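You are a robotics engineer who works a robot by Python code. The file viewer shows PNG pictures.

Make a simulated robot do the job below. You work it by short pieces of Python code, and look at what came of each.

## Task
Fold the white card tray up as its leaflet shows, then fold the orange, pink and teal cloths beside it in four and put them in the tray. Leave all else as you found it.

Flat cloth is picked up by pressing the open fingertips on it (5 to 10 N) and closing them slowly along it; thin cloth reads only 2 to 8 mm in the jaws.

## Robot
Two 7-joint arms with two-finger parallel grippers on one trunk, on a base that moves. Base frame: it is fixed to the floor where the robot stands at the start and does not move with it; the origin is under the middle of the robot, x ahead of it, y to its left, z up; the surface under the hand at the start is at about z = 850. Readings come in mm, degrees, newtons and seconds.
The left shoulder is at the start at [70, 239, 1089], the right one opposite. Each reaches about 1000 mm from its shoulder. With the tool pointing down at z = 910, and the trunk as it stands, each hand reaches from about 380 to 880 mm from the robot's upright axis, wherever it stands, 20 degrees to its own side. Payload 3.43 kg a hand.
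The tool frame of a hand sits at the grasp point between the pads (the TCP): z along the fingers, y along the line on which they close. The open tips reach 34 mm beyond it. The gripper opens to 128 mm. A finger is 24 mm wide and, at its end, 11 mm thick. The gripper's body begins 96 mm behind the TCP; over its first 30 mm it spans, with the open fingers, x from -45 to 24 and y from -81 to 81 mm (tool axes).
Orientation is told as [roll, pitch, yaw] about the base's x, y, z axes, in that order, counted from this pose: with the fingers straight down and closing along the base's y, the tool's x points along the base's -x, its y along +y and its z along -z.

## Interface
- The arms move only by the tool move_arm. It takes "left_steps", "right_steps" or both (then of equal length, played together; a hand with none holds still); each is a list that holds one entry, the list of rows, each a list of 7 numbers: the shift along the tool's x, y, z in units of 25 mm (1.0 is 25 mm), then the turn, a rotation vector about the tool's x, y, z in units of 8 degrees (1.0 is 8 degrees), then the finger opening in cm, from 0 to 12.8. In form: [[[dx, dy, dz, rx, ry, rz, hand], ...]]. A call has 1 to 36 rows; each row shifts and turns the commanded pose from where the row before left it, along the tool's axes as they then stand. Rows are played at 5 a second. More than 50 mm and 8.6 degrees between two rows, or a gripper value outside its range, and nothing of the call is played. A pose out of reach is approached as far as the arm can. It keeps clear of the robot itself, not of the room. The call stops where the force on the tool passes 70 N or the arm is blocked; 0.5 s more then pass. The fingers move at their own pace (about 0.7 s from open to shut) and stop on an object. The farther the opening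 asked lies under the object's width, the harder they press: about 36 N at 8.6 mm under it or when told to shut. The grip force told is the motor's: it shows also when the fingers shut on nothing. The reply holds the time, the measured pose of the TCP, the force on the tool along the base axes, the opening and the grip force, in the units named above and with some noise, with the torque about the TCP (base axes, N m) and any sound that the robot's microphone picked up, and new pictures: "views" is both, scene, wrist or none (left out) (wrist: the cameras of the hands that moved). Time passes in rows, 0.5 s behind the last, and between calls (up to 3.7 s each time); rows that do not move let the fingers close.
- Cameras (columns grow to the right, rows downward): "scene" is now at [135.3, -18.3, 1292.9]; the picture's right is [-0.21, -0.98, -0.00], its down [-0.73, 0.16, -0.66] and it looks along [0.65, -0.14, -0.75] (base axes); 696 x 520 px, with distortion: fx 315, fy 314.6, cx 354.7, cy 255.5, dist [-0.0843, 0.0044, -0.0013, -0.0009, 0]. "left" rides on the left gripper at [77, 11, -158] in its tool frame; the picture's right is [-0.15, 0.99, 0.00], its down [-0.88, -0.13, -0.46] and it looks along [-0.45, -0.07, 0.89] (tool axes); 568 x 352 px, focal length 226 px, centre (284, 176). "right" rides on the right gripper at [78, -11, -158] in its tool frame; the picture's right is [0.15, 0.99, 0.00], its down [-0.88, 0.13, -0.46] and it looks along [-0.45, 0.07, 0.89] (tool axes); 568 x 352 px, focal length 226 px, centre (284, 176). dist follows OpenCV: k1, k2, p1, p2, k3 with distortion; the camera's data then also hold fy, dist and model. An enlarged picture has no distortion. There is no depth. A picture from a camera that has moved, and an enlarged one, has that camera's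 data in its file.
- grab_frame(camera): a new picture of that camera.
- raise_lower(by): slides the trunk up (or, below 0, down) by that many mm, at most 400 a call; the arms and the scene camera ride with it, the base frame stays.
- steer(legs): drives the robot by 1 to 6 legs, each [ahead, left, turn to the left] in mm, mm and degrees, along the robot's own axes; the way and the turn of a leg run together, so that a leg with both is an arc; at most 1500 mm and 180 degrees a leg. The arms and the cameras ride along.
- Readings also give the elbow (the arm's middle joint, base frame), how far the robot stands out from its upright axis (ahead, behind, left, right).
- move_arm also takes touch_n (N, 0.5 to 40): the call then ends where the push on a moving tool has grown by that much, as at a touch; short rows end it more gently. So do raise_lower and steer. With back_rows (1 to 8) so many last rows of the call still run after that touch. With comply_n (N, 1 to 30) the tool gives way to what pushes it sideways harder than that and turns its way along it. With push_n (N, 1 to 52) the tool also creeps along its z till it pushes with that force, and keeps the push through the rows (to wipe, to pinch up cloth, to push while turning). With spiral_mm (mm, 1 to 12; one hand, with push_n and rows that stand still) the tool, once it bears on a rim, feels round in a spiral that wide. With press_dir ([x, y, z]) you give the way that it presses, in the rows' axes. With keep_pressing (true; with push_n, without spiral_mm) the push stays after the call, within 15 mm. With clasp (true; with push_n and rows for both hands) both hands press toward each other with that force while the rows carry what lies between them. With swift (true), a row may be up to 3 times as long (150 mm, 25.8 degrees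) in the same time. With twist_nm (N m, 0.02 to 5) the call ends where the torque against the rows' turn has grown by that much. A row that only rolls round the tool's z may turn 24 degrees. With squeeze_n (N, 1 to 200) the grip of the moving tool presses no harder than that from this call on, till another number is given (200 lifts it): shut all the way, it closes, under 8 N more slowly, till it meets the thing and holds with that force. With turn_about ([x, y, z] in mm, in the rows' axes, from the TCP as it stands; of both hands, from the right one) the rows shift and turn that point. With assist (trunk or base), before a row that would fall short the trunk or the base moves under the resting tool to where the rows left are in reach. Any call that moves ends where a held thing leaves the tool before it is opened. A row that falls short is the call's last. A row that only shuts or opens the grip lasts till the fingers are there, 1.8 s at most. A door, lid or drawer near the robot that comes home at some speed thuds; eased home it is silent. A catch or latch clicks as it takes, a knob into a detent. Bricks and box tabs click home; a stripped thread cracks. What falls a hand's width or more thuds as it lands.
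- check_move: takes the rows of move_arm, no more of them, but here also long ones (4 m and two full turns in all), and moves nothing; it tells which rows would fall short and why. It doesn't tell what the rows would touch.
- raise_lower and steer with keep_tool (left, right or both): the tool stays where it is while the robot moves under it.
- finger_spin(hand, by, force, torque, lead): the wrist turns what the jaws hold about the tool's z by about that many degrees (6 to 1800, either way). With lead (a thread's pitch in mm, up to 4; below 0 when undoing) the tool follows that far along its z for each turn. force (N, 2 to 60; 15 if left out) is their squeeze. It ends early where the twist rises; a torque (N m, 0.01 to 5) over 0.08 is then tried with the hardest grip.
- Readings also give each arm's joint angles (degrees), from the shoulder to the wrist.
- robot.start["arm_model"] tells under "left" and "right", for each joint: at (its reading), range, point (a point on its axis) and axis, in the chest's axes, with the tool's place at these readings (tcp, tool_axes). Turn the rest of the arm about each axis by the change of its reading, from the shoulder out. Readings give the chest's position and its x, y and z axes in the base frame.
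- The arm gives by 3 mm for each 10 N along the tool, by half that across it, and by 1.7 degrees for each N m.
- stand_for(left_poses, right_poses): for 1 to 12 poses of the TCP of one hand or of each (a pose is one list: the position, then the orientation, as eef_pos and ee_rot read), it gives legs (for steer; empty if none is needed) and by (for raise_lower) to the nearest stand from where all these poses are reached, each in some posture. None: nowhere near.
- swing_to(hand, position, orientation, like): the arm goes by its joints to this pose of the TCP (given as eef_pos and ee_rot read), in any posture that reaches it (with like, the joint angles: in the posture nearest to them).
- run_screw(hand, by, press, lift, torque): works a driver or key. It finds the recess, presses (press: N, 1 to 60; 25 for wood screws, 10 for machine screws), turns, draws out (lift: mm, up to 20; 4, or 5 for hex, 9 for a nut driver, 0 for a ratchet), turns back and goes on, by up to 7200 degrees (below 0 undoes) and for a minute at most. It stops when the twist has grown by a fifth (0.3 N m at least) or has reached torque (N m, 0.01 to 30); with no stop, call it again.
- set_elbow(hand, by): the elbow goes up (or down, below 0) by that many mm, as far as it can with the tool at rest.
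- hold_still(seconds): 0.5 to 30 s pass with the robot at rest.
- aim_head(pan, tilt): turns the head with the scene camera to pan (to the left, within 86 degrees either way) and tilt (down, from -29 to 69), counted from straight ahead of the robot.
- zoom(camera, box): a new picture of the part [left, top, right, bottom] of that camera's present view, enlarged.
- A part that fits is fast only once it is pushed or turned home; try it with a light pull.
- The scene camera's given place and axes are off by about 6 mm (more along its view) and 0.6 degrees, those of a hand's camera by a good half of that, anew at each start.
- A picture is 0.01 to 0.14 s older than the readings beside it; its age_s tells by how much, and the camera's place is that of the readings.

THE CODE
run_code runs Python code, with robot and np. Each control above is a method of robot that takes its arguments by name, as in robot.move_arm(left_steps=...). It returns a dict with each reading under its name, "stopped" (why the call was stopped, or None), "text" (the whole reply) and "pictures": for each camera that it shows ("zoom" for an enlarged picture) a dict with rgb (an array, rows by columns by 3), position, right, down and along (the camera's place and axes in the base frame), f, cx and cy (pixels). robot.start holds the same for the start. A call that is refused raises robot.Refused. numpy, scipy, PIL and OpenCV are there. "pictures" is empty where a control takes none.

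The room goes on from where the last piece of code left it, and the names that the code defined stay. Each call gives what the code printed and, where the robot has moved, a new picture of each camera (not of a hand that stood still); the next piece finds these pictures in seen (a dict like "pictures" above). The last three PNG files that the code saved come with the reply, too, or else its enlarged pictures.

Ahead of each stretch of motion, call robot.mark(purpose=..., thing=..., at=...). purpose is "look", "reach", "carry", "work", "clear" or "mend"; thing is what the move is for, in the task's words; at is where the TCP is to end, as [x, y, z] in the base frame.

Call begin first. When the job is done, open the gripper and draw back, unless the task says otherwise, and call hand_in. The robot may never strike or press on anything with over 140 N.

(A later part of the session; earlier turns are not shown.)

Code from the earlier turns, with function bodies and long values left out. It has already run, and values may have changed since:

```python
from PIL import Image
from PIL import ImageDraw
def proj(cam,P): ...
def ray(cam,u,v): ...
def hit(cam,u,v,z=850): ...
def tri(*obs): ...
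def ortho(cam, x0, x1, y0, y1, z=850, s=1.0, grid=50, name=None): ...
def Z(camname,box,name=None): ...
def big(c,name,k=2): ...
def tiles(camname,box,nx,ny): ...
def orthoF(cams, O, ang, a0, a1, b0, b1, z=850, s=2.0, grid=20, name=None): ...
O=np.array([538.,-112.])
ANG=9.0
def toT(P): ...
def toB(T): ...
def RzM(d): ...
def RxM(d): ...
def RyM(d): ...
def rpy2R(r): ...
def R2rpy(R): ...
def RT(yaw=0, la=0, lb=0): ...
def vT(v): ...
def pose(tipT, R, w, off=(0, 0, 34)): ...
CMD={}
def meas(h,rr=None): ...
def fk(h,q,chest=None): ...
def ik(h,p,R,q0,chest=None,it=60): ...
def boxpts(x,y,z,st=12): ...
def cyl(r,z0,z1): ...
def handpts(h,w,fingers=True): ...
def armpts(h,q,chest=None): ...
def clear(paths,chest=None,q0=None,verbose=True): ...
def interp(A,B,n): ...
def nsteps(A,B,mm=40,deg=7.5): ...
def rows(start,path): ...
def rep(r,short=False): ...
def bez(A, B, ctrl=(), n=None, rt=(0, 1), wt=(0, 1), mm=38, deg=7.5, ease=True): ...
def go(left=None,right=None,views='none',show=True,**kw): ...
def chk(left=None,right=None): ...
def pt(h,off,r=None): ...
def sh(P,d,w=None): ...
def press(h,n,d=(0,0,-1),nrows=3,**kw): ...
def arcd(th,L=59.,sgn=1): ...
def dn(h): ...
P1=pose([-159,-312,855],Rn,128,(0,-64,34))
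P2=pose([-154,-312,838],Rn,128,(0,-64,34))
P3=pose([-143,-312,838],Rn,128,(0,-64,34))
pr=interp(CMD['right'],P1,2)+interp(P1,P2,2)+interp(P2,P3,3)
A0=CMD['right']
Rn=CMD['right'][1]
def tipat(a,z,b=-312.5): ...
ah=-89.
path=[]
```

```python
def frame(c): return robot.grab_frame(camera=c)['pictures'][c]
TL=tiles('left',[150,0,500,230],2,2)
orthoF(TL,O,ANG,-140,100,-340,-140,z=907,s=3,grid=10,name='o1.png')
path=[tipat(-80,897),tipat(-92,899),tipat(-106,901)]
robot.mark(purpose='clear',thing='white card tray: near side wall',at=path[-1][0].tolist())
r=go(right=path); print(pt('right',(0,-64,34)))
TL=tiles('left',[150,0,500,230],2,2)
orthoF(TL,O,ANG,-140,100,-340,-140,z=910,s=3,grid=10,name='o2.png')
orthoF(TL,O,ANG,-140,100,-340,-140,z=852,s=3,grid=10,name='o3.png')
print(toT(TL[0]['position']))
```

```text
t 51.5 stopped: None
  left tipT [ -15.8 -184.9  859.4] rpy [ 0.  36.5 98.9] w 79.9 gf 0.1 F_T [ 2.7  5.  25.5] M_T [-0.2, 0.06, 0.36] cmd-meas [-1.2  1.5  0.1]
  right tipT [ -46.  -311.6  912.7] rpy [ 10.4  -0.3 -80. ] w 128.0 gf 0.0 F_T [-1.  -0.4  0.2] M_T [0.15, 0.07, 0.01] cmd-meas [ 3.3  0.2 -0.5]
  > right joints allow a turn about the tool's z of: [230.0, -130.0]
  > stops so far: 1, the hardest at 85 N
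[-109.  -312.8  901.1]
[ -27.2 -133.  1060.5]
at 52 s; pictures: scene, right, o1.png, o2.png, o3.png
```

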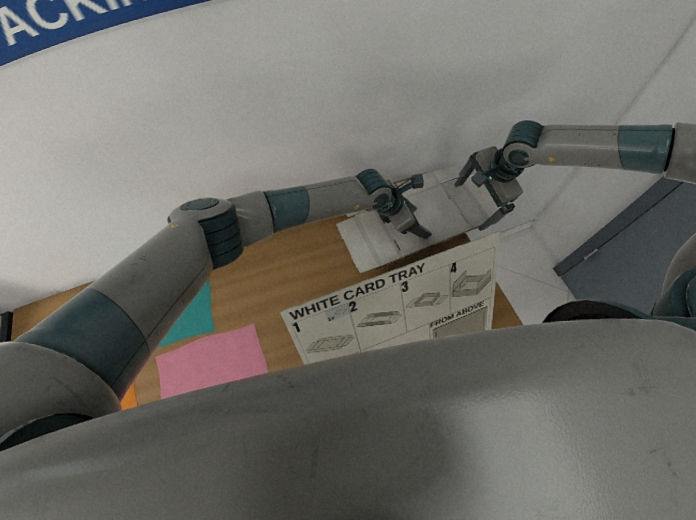

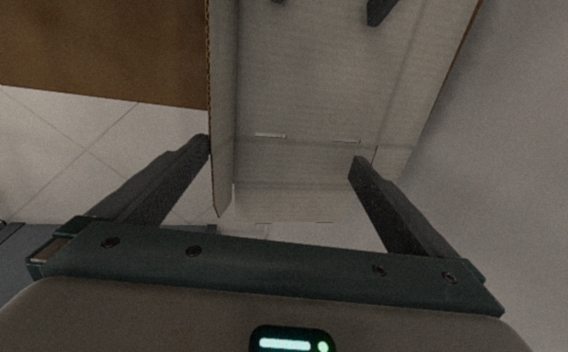

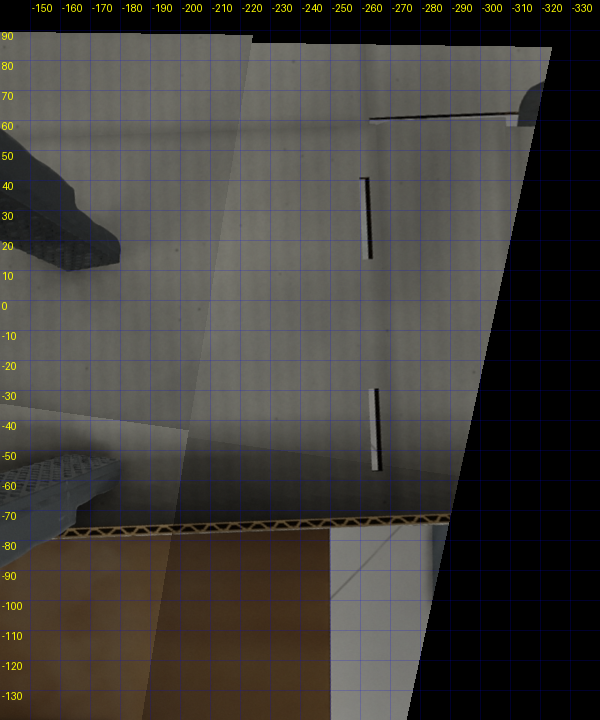

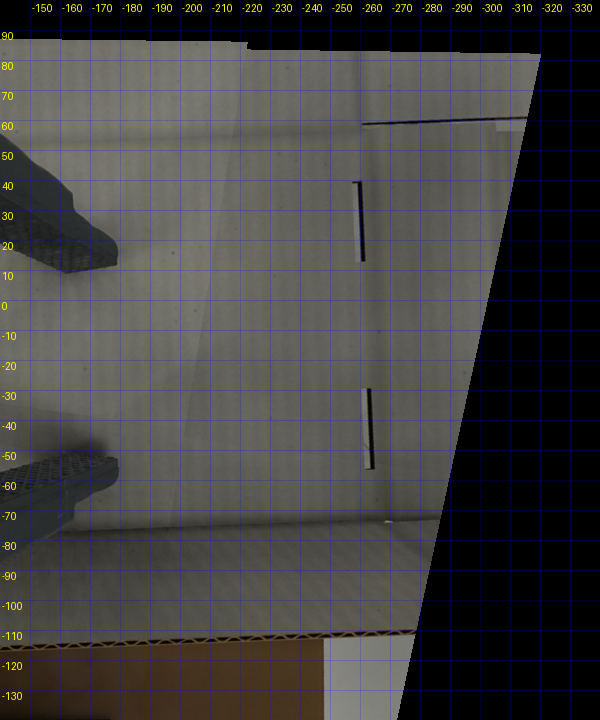

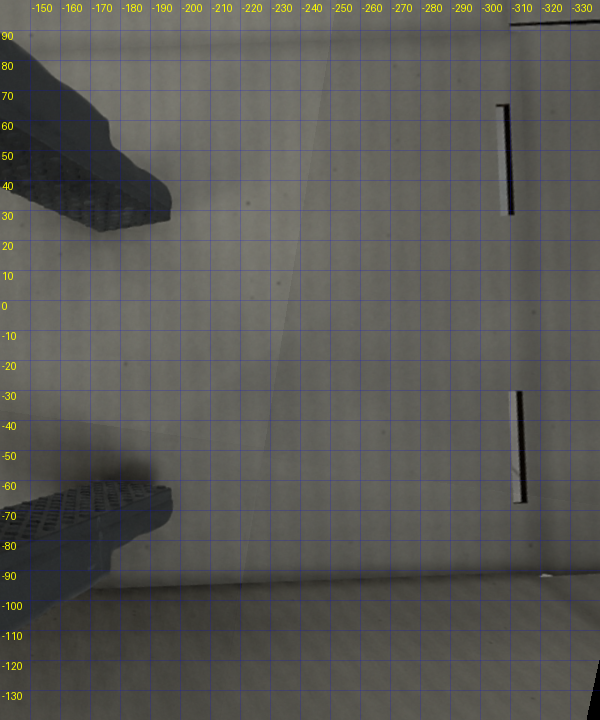

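```python
big(Z('right',[170,110,265,170]),'z1.png')
TR=tiles('right',[150,0,500,240],2,2)
orthoF(TR,O,ANG,-160,170,-450,-170,z=852,s=3,grid=10,name='o2.png')
big(Z('scene',[440,170,556,257]),'z2.png',2)
```

```text
at 52 s; pictures: z1.png, o2.png, z2.png
```

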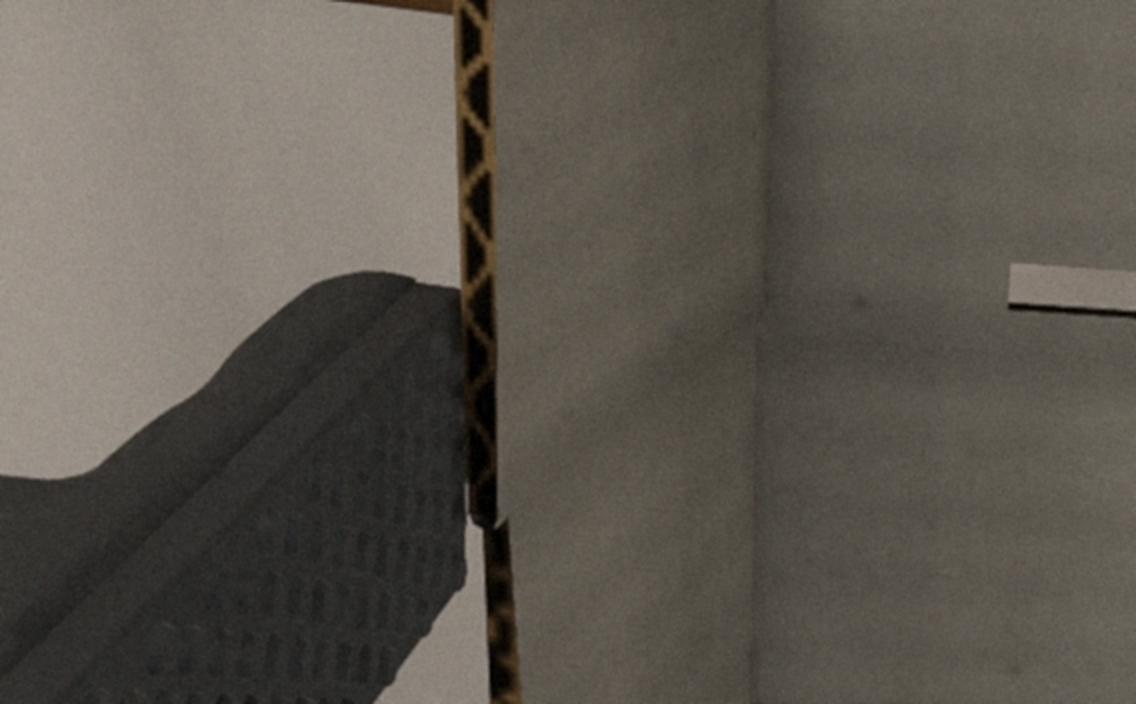

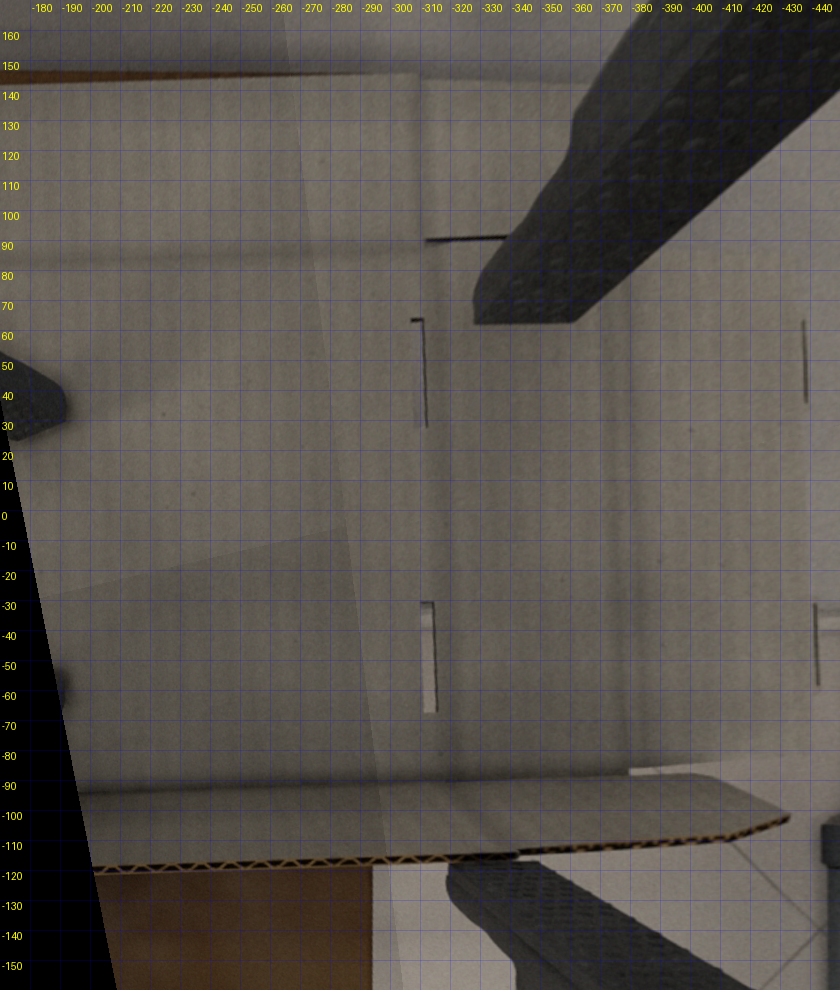

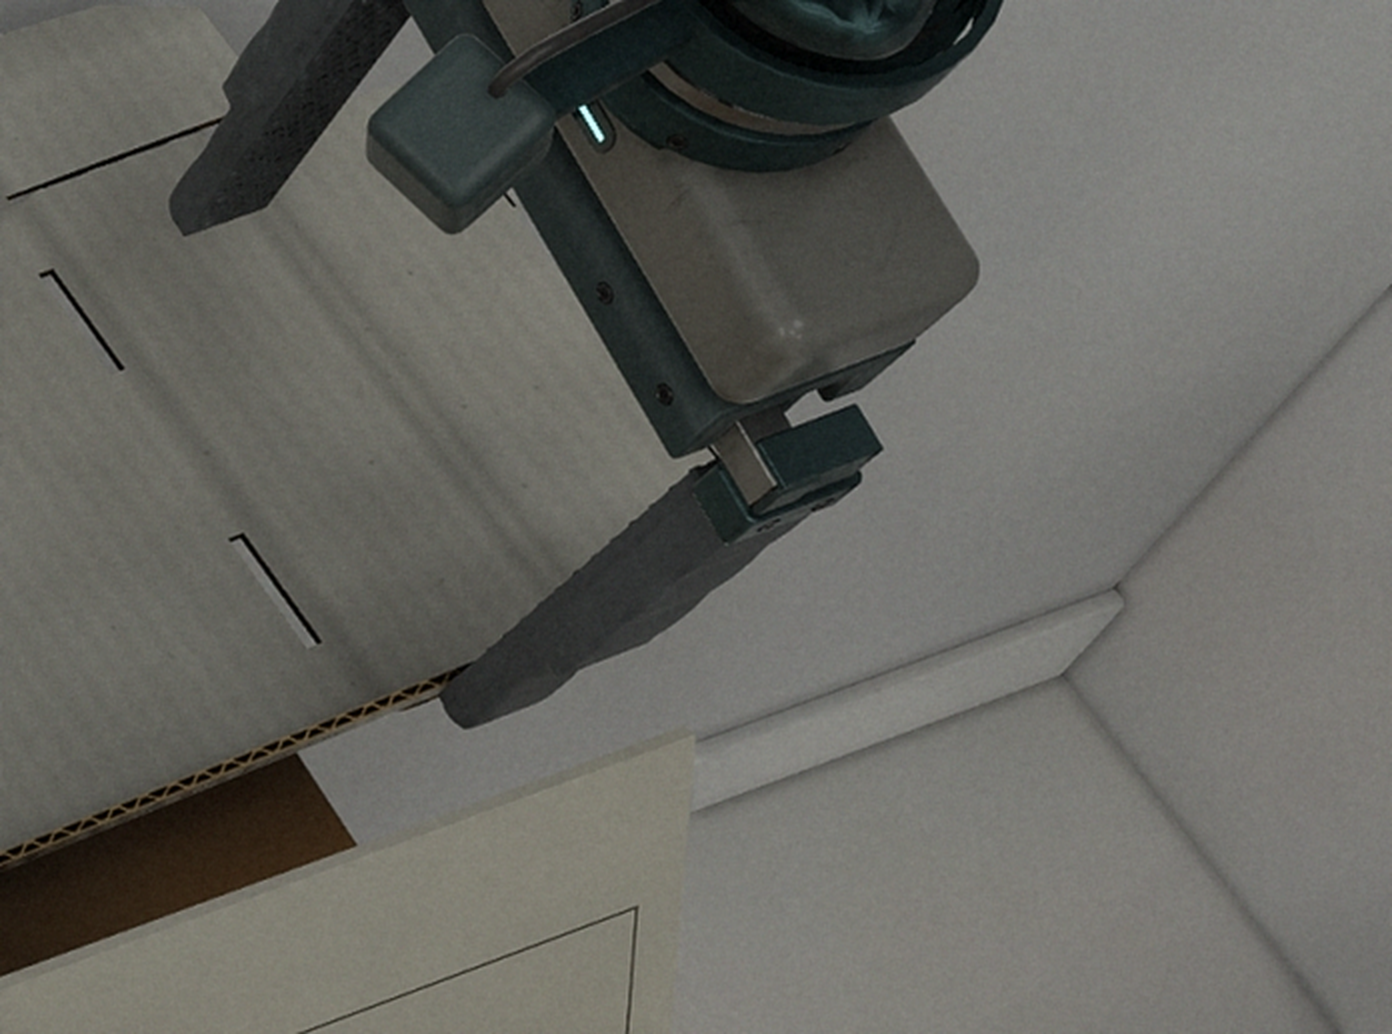

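```python
L0=meas('left'); CMD['left']=(L0[0],L0[1],80.)
pl=interp(CMD['left'],sh(CMD['left'],[12,0,0],30),5)+[sh(CMD['left'],[12,0,0],30)]
robot.mark(purpose='work',thing='white card tray: hold the base down at its middle',at=pl[-1][0].tolist())
r=go(left=pl,push_n=16,press_dir=dn('left'),keep_pressing=True)
r=press('left',33,nrows=3)
TL=tiles('left',[150,0,500,230],2,2)
orthoF(TL,O,ANG,-140,150,-340,-140,z=852,s=3,grid=10,name='o3.png')
```

```text
t 53.0 stopped: None
  left tipT [  -8.9 -186.1  859.5] rpy [ 0.3 35.9 98.3] w 30.0 gf 0.9 F_T [-5.1  4.4 17. ] M_T [-0.02, 0.14, 0.06] cmd-meas [0. 0. 0.]
  right tipT [ -45.5 -311.9  912.7] rpy [ 10.5  -0.4 -80. ] w 128.0 gf 0.0 F_T [-0.7 -0.8 -0.4] M_T [0.09, -0.03, 0.03] cmd-meas [ 2.8  0.4 -0.5]
  > left joints allow a turn about the tool's z of: [160.0, -190.0]
  > stops so far: 1, the hardest at 85 N
t 53.9 stopped: None
  left tipT [  -8.8 -186.3  859.4] rpy [ 0.3 36.5 98.3] w 30.0 gf 0.4 F_T [-7.3  7.3 33.5] M_T [-0.16, 0.21, 0.05] cmd-meas [0. 0. 0.]
  right tipT [ -46.1 -311.2  913. ] rpy [ 10.5  -0.4 -80. ] w 128.0 gf 0.1 F_T [-0.6 -0.9 -0.2] M_T [0.13, 0.05, 0.04] cmd-meas [ 3.4 -0.3 -0.8]
  > left joints allow a turn about the tool's z of: [160.0, -190.0]
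  > stops so far: 1, the hardest at 85 N
at 54 s; pictures: scene, left, o3.png
```

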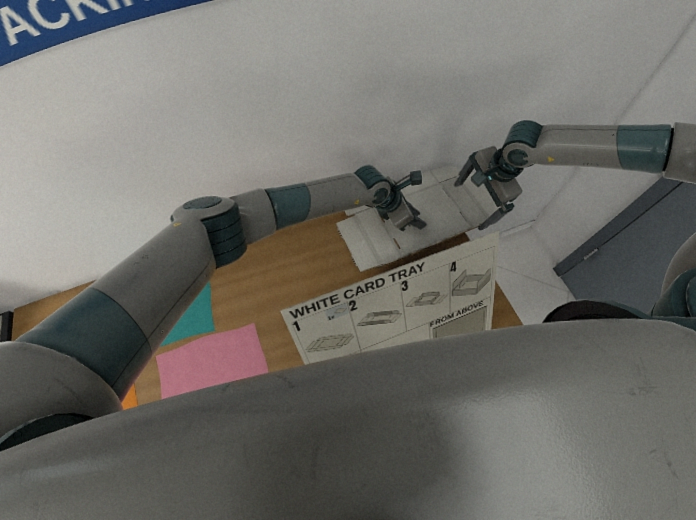

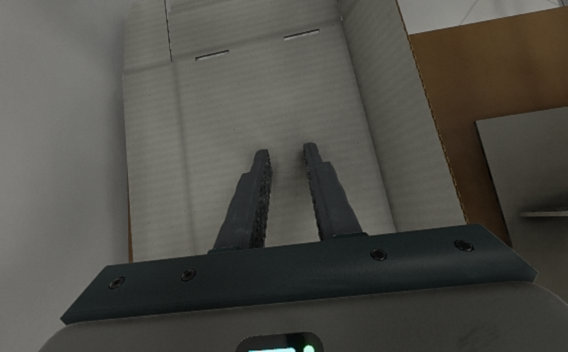

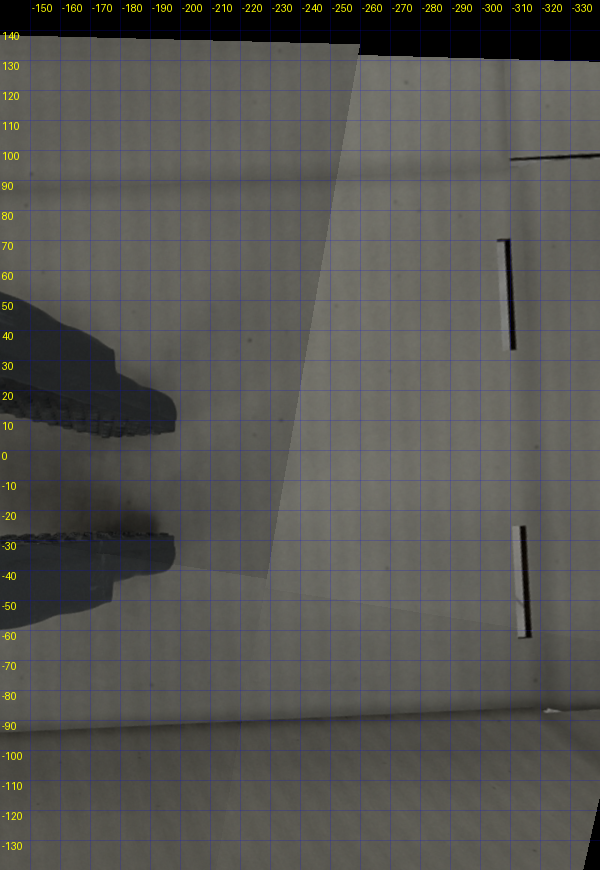

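```python
Rn=RT(-87.5,-10,0)
def wallpt(ah,th,r,lead,sgn=1,zh=852.):
    t=np.radians(th); tan=np.array([np.sin(t),np.cos(t)]); rad=np.array([-np.cos(t),np.sin(t)])
    p=r*rad+(lead-2.5)*tan
    return ah+sgn*p[0],zh+p[1]
path=[tipat(-106,898,-304)]+[tipat(*wallpt(-84.5,t,45,l),-299) for t,l in((78,4),(90,5),(102,6),(113,6),(123,6),(131,6),(137,6),(138,6))]
clear({'right':path})
robot.mark(purpose='work',thing='white card tray: over-fold the near side wall so that it stands',at=path[-1][0].tolist())
r=go(right=path); print(pt('right',(0,-64,34)))
TL=tiles('left',[150,0,500,230],2,2)
orthoF(TL,O,ANG,-140,100,-340,-140,z=891,s=3,grid=10,name='o1.png')
orthoF(TL,O,ANG,-140,100,-340,-140,z=852,s=3,grid=10,name='o2.png')
```

```text
{'left ik': (0, 0), 'left hand-leaf': (111, 0), 'left arm-leaf': (84, 0), 'left wall': (78, 0), 'left table': (2, 0), 'right ik': (0, 8), 'right hand-leaf': (81, 0), 'right arm-leaf': (115, 0), 'right wall': (64, 8), 'right table': (28, 8), 'hands': (27, 8)}
right q [  69.1   56.4 -102.1   92.5 -110.8   53.4  -56.9] elbow T [-297.4 -424.5 1323.3]
t 56.0 stopped: None
  left tipT [  -8.6 -186.4  859.4] rpy [ 0.2 36.6 98.3] w 30.0 gf 0.1 F_T [-6.7  6.9 33.2] M_T [-0.2, 0.16, 0.11] cmd-meas [-0.2  0.1  0. ]
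  right tipT [  10.7 -294.9  894.9] rpy [  9.6  -0.7 -78.7] w 128.0 gf 0.2 F_T [-3.4  0.1  5.2] M_T [0.2, 0.37, -0.03] cmd-meas [ 3.3 -1.5 -4.3]
  > right joints allow a turn about the tool's z of: [240.0, -120.0]
  > stops so far: 1, the hardest at 85 N
[ -52.3 -297.6  884.2]
at 56 s; pictures: scene, right, o1.png, o2.png
```

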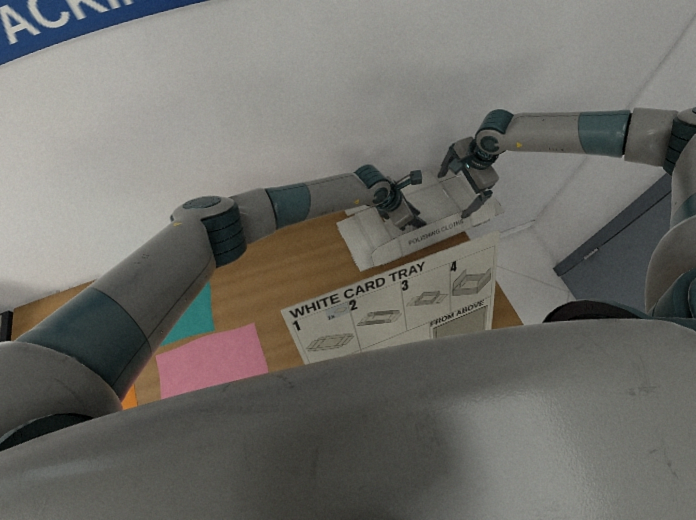

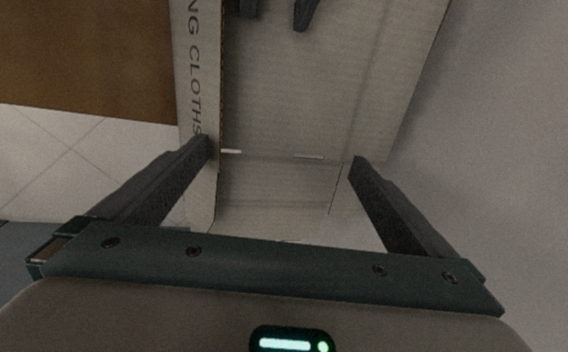

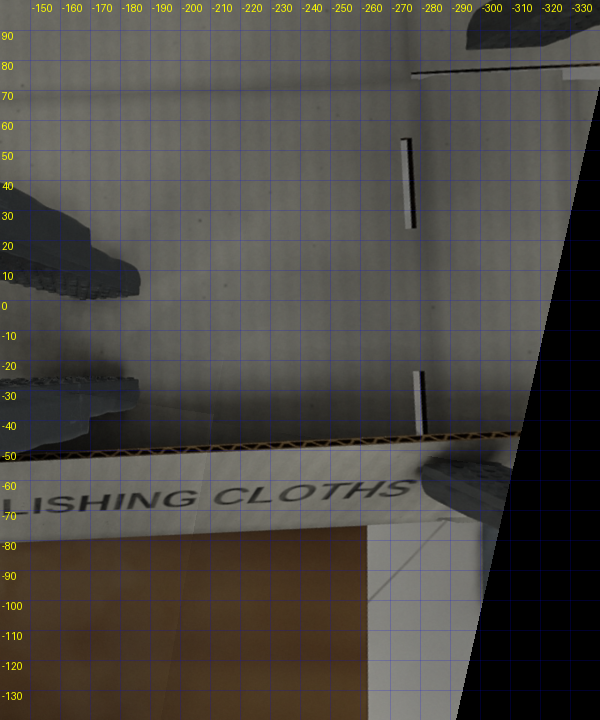

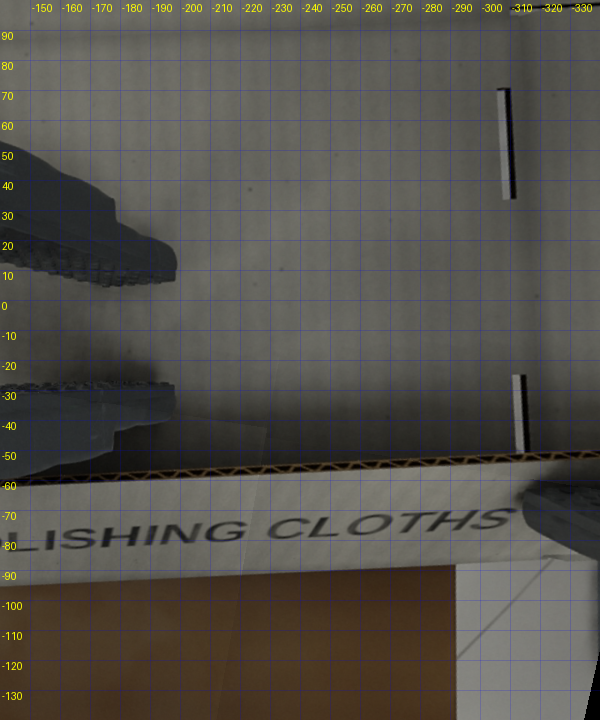

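```python
path=[tipat(*wallpt(-84.5,t,r_,0),-299) for t,r_ in((130,46),(118,47),(104,48),(90,50),(76,53))]
robot.mark(purpose='clear',thing='white card tray: near side wall',at=path[-1][0].tolist())
r=go(right=path); print(pt('right',(0,-64,34)))
TL=tiles('left',[150,0,500,230],2,2)
orthoF(TL,O,ANG,-140,100,-340,-140,z=910,s=3,grid=10,name='o1.png')
big(Z('right',[170,110,265,170]),'z1.png')
```

```text
t 57.9 stopped: None
  left tipT [  -8.4 -186.6  859.4] rpy [ 0.2 36.6 98.3] w 30.0 gf 0.2 F_T [-5.7  6.6 33.2] M_T [-0.17, 0.13, 0.13] cmd-meas [-0.4  0.3  0. ]
  right tipT [ -39.7 -295.9  914.9] rpy [ 10.3  -0.9 -78.5] w 128.0 gf 0.0 F_T [ 0.1 -0.3 -0.2] M_T [0.09, 0.05, 0.0] cmd-meas [ 3.1 -0.5 -0.9]
  > right joints allow a turn about the tool's z of: [230.0, -130.0]
  > stops so far: 1, the hardest at 85 N
[-102.6 -298.9  903.4]
at 58 s; pictures: scene, right, o1.png, z1.png
```

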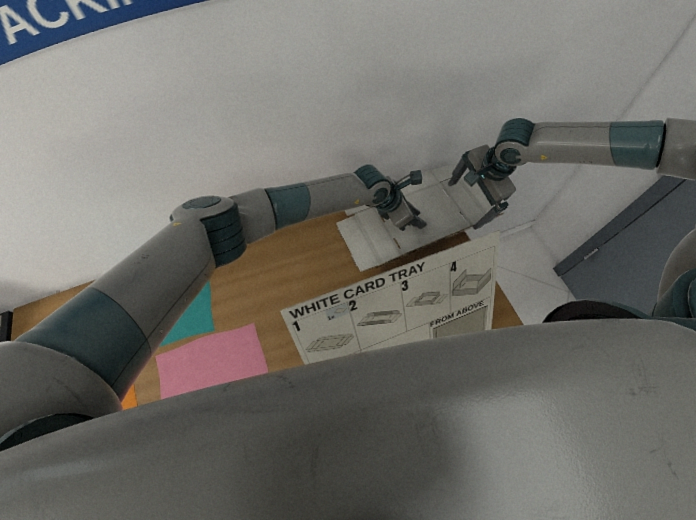

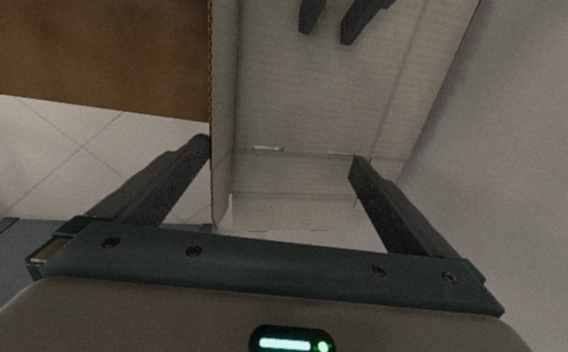

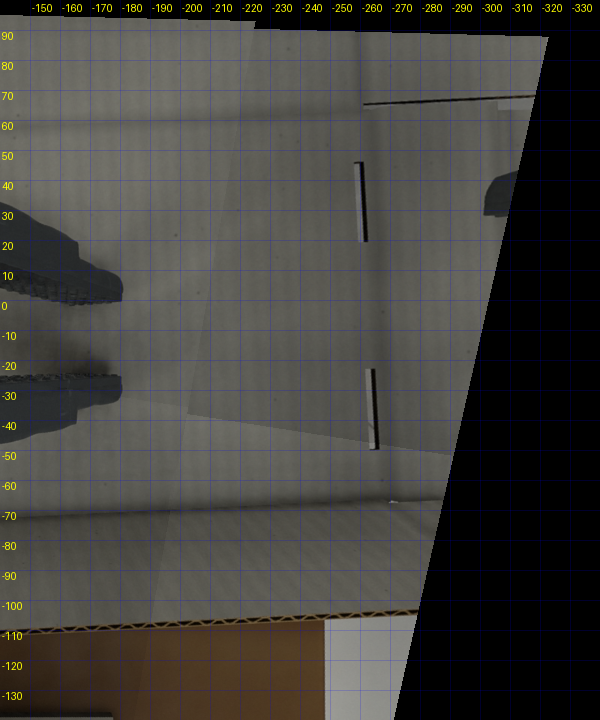

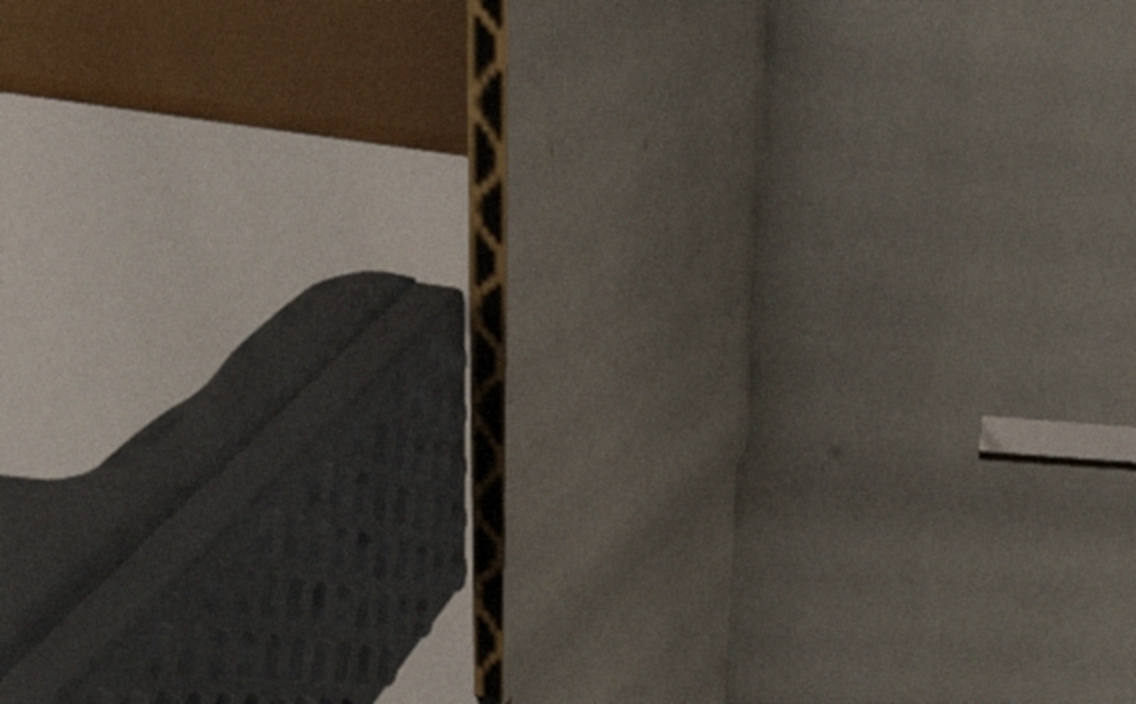

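```python
L0=meas('left'); CMD['left']=(L0[0],L0[1],30.)
robot.mark(purpose='work',thing='white card tray: hold the base down at its middle',at=L0[0].tolist())
r=go(left=[sh(CMD['left'],[0,0,0],w) for w in(22,14,14)],push_n=33,press_dir=dn('left'),keep_pressing=True)
path=[tipat(*wallpt(-84.5,t,r_,l),-299) for t,r_,l in((84,48,4),(98,46,5),(112,45,6),(125,45,6),(137,45,7),(147,45,7),(155,45,7),(160,45,7),(160,45,7),(160,45,7))]
clear({'right':path})
robot.mark(purpose='work',thing='white card tray: over-fold the near side wall so that it stands',at=path[-1][0].tolist())
r=go(right=path); print(pt('right',(0,-64,34)))
TL=tiles('left',[150,0,500,230],2,2)
orthoF(TL,O,ANG,-140,100,-340,-140,z=873,s=3,grid=10,name='o1.png')
```

```text
t 59.1 stopped: None
  left tipT [  -7.4 -187.1  859.4] rpy [-0.2 36.6 98.2] w 15.9 gf 7.2 F_T [-3.5  4.8 32.4] M_T [-0.24, 0.21, 0.0] cmd-meas [0. 0. 0.]
  right tipT [ -39.2 -296.7  914.8] rpy [ 10.2  -0.9 -78.5] w 128.0 gf 0.0 F_T [ 0.1 -0.1 -0.1] M_T [0.06, 0.04, 0.01] cmd-meas [ 2.6  0.3 -0.9]
  > left joints allow a turn about the tool's z of: [160.0, -190.0]
  > stops so far: 1, the hardest at 85 N
{'left ik': (0, 0), 'left hand-leaf': (111, 0), 'left arm-leaf': (84, 0), 'left wall': (78, 0), 'left table': (2, 0), 'right ik': (0, 9), 'right hand-leaf': (96, 0), 'right arm-leaf': (123, 0), 'right wall': (56, 7), 'right table': (11, 7), 'hands': (26, 6)}
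right q [  68.4   54.6 -102.8   89.7 -110.5   51.8  -57.6] elbow T [-287.4 -418.3 1314.5]
t 61.4 stopped: None
  left tipT [  -7.3 -187.2  859.4] rpy [-0.1 36.9 98.2] w 15.7 gf 6.5 F_T [-2.2  3.2 33.3] M_T [-0.26, 0.06, 0.15] cmd-meas [-0.1 -0.1  0.1]
  right tipT [  17.2 -296.   884.1] rpy [  7.7  -0.6 -78.5] w 128.0 gf 0.1 F_T [-6.4 -0.8 20.9] M_T [0.18, 1.41, 0.01] cmd-meas [  3.7  -0.4 -10.1]
  > right joints allow a turn about the tool's z of: [240.0, -120.0]
  > stops so far: 1, the hardest at 85 N
[ -46.1 -298.8  875.5]
at 62 s; pictures: scene, right, left, o1.png
```

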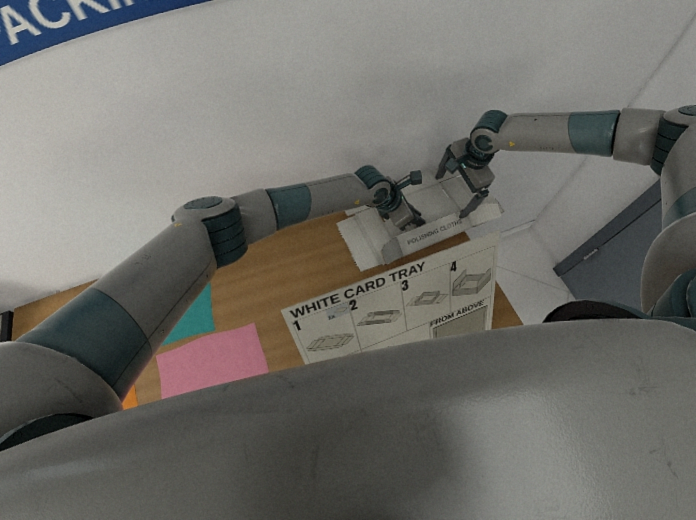

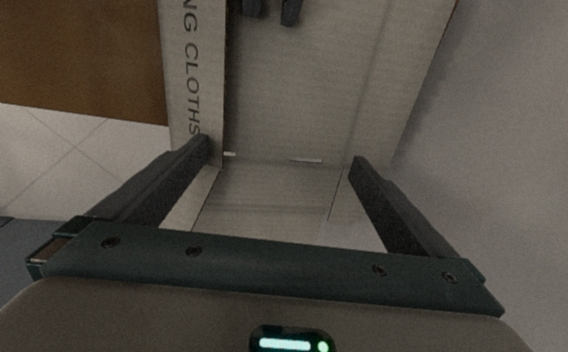

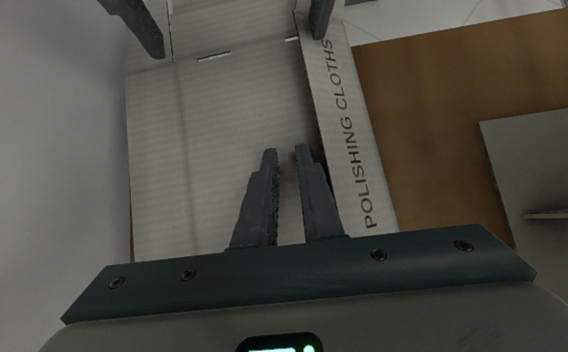

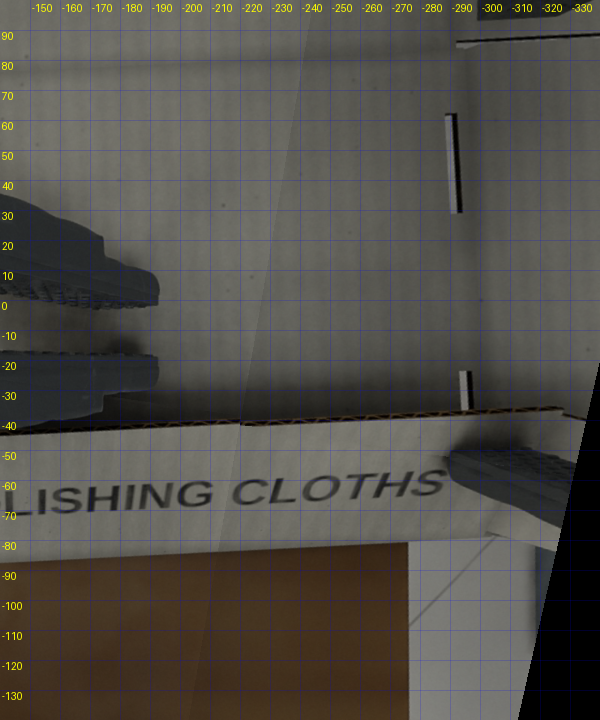

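```python
big(Z('scene',[330,160,520,290]),'z1.png',1)
path=[tipat(*wallpt(-84.5,t,r_,0),-299) for t,r_ in((152,45),(140,46),(127,47),(113,48),(99,50),(86,53),(76,56))]
robot.mark(purpose='clear',thing='white card tray: near side wall',at=path[-1][0].tolist())
r=go(right=path); print(pt('right',(0,-64,34)))
TL=tiles('left',[150,0,500,230],2,2)
orthoF(TL,O,ANG,-140,100,-340,-140,z=910,s=3,grid=10,name='o1.png')
big(Z('scene',[330,160,520,290]),'z2.png',2)
```

```text
t 65.7 stopped: None
  left tipT [  -7.1 -187.3  859.4] rpy [ 0.1 36.7 98.3] w 15.7 gf 6.6 F_T [-4.   5.  34.5] M_T [-0.19, 0.14, 0.11] cmd-meas [-0.4  0.2  0. ]
  right tipT [ -40.3 -297.   917.7] rpy [ 10.3  -0.9 -78.5] w 128.0 gf 0.1 F_T [ 0.2 -0.7 -0.2] M_T [0.14, 0.05, 0.02] cmd-meas [ 3.   0.5 -0.8]
  > right joints allow a turn about the tool's z of: [230.0, -130.0]
  > stops so far: 1, the hardest at 85 N
[-103.2 -299.9  906.2]
at 66 s; pictures: scene, right, z1.png, o1.png, z2.png
```

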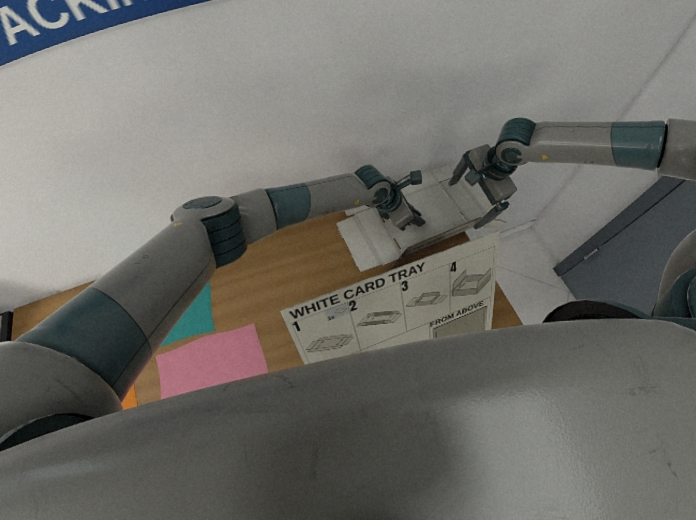

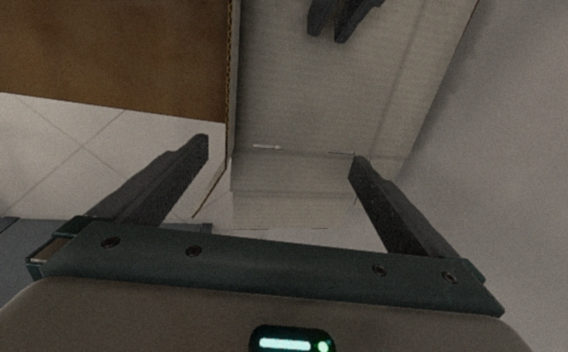

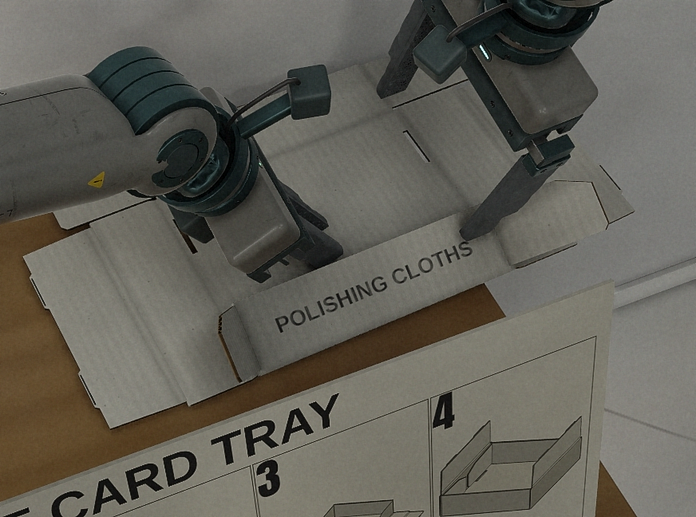

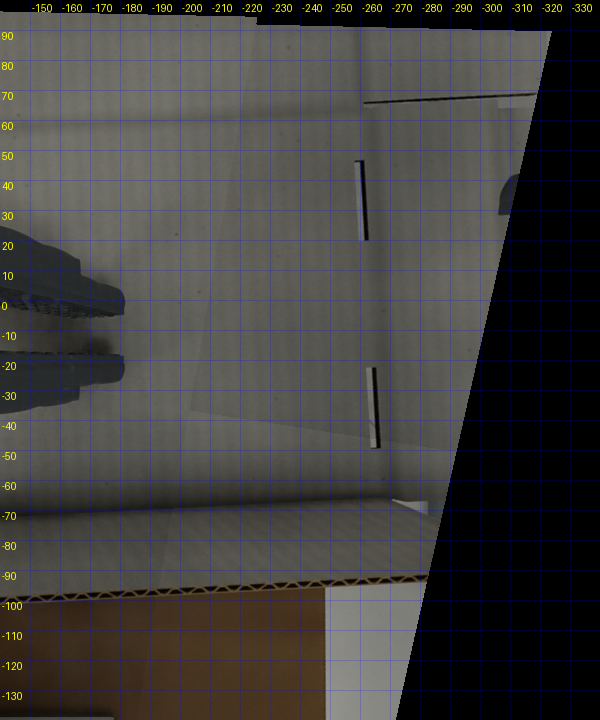

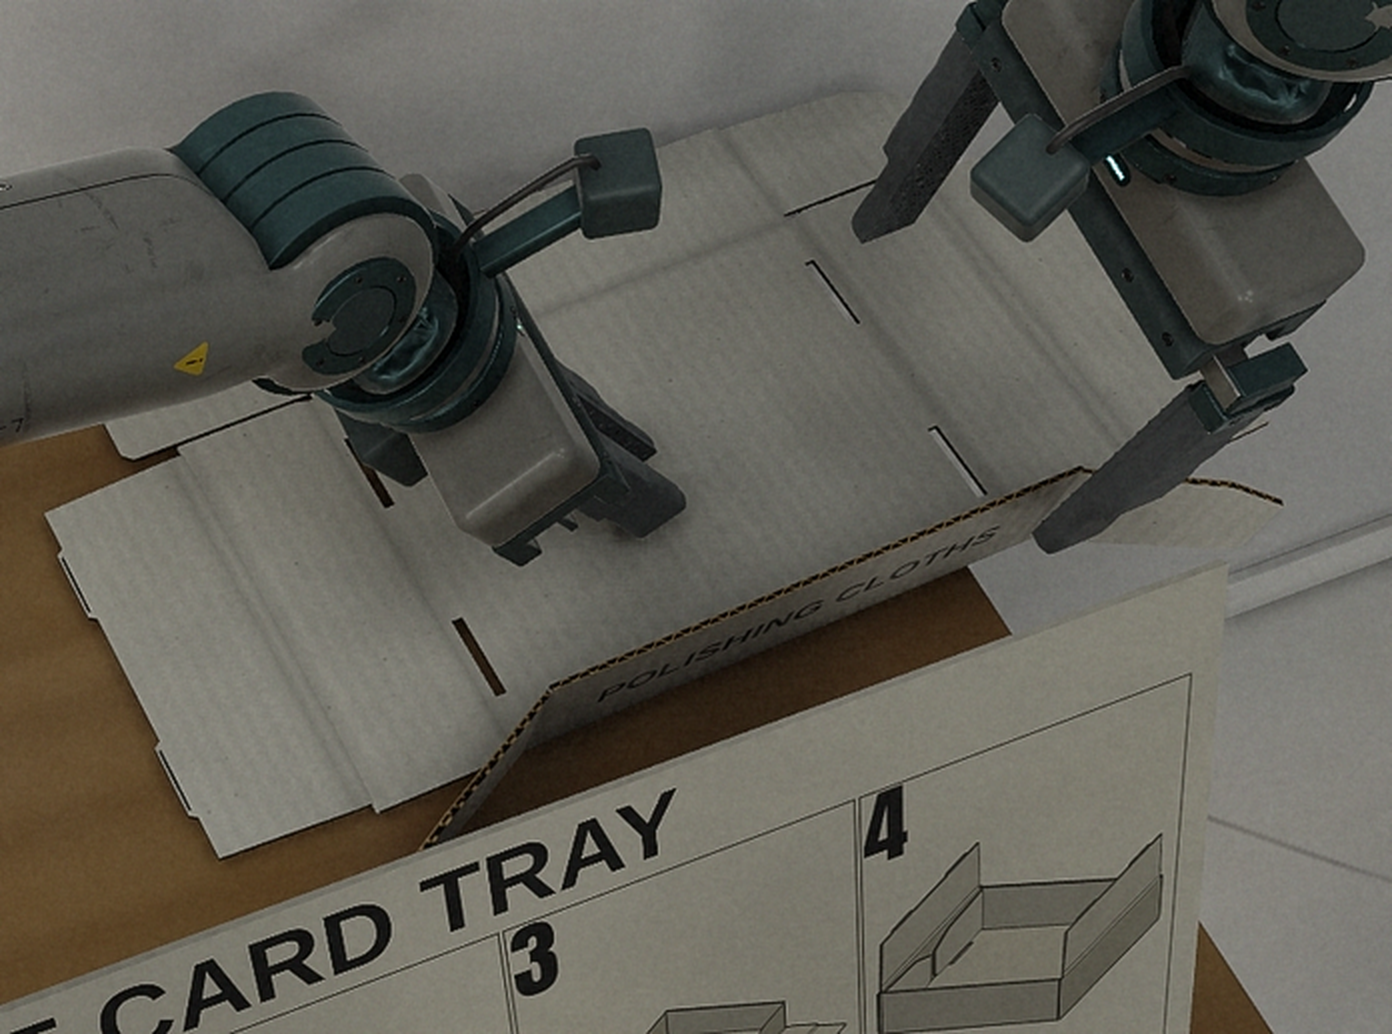

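```python
cR1=Z('right',[170,110,265,170]); cR2=Z('right',[320,135,415,195]); cL1=Z('left',[235,130,330,190])
def markpts(c,h,pts,name):
    p,R,w=meas(h); im=Image.fromarray(c['rgb']).resize((1136,704),Image.LANCZOS); d=ImageDraw.Draw(im)
    for q in pts:
        u,v=proj(c,p+R@np.array(q,float))*2; d.ellipse([u-4,v-4,u+4,v+4],outline=(255,0,0)); print(q,round(u,1),round(v,1))
    im.save(name)
markpts(cR1,'right',[(12,-64,34),(-12,-64,34)],'z1.png')
markpts(cR2,'right',[(12,64,34),(-12,64,34)],'z2.png')
markpts(cL1,'left',[(12,7.85,34),(-12,7.85,34),(12,-7.85,34),(-12,-7.85,34)],'z3.png')
```

```text
(12, -64, 34) 510.6 272.7
(-12, -64, 34) 509.3 568.7
(12, 64, 34) 420.8 215.9
(-12, 64, 34) 336.0 488.5
(12, 7.85, 34) 663.5 156.1
(-12, 7.85, 34) 703.2 440.1
(12, -7.85, 34) 459.3 184.7
(-12, -7.85, 34) 509.2 465.9
at 66 s; pictures: z1.png, z2.png, z3.png
```

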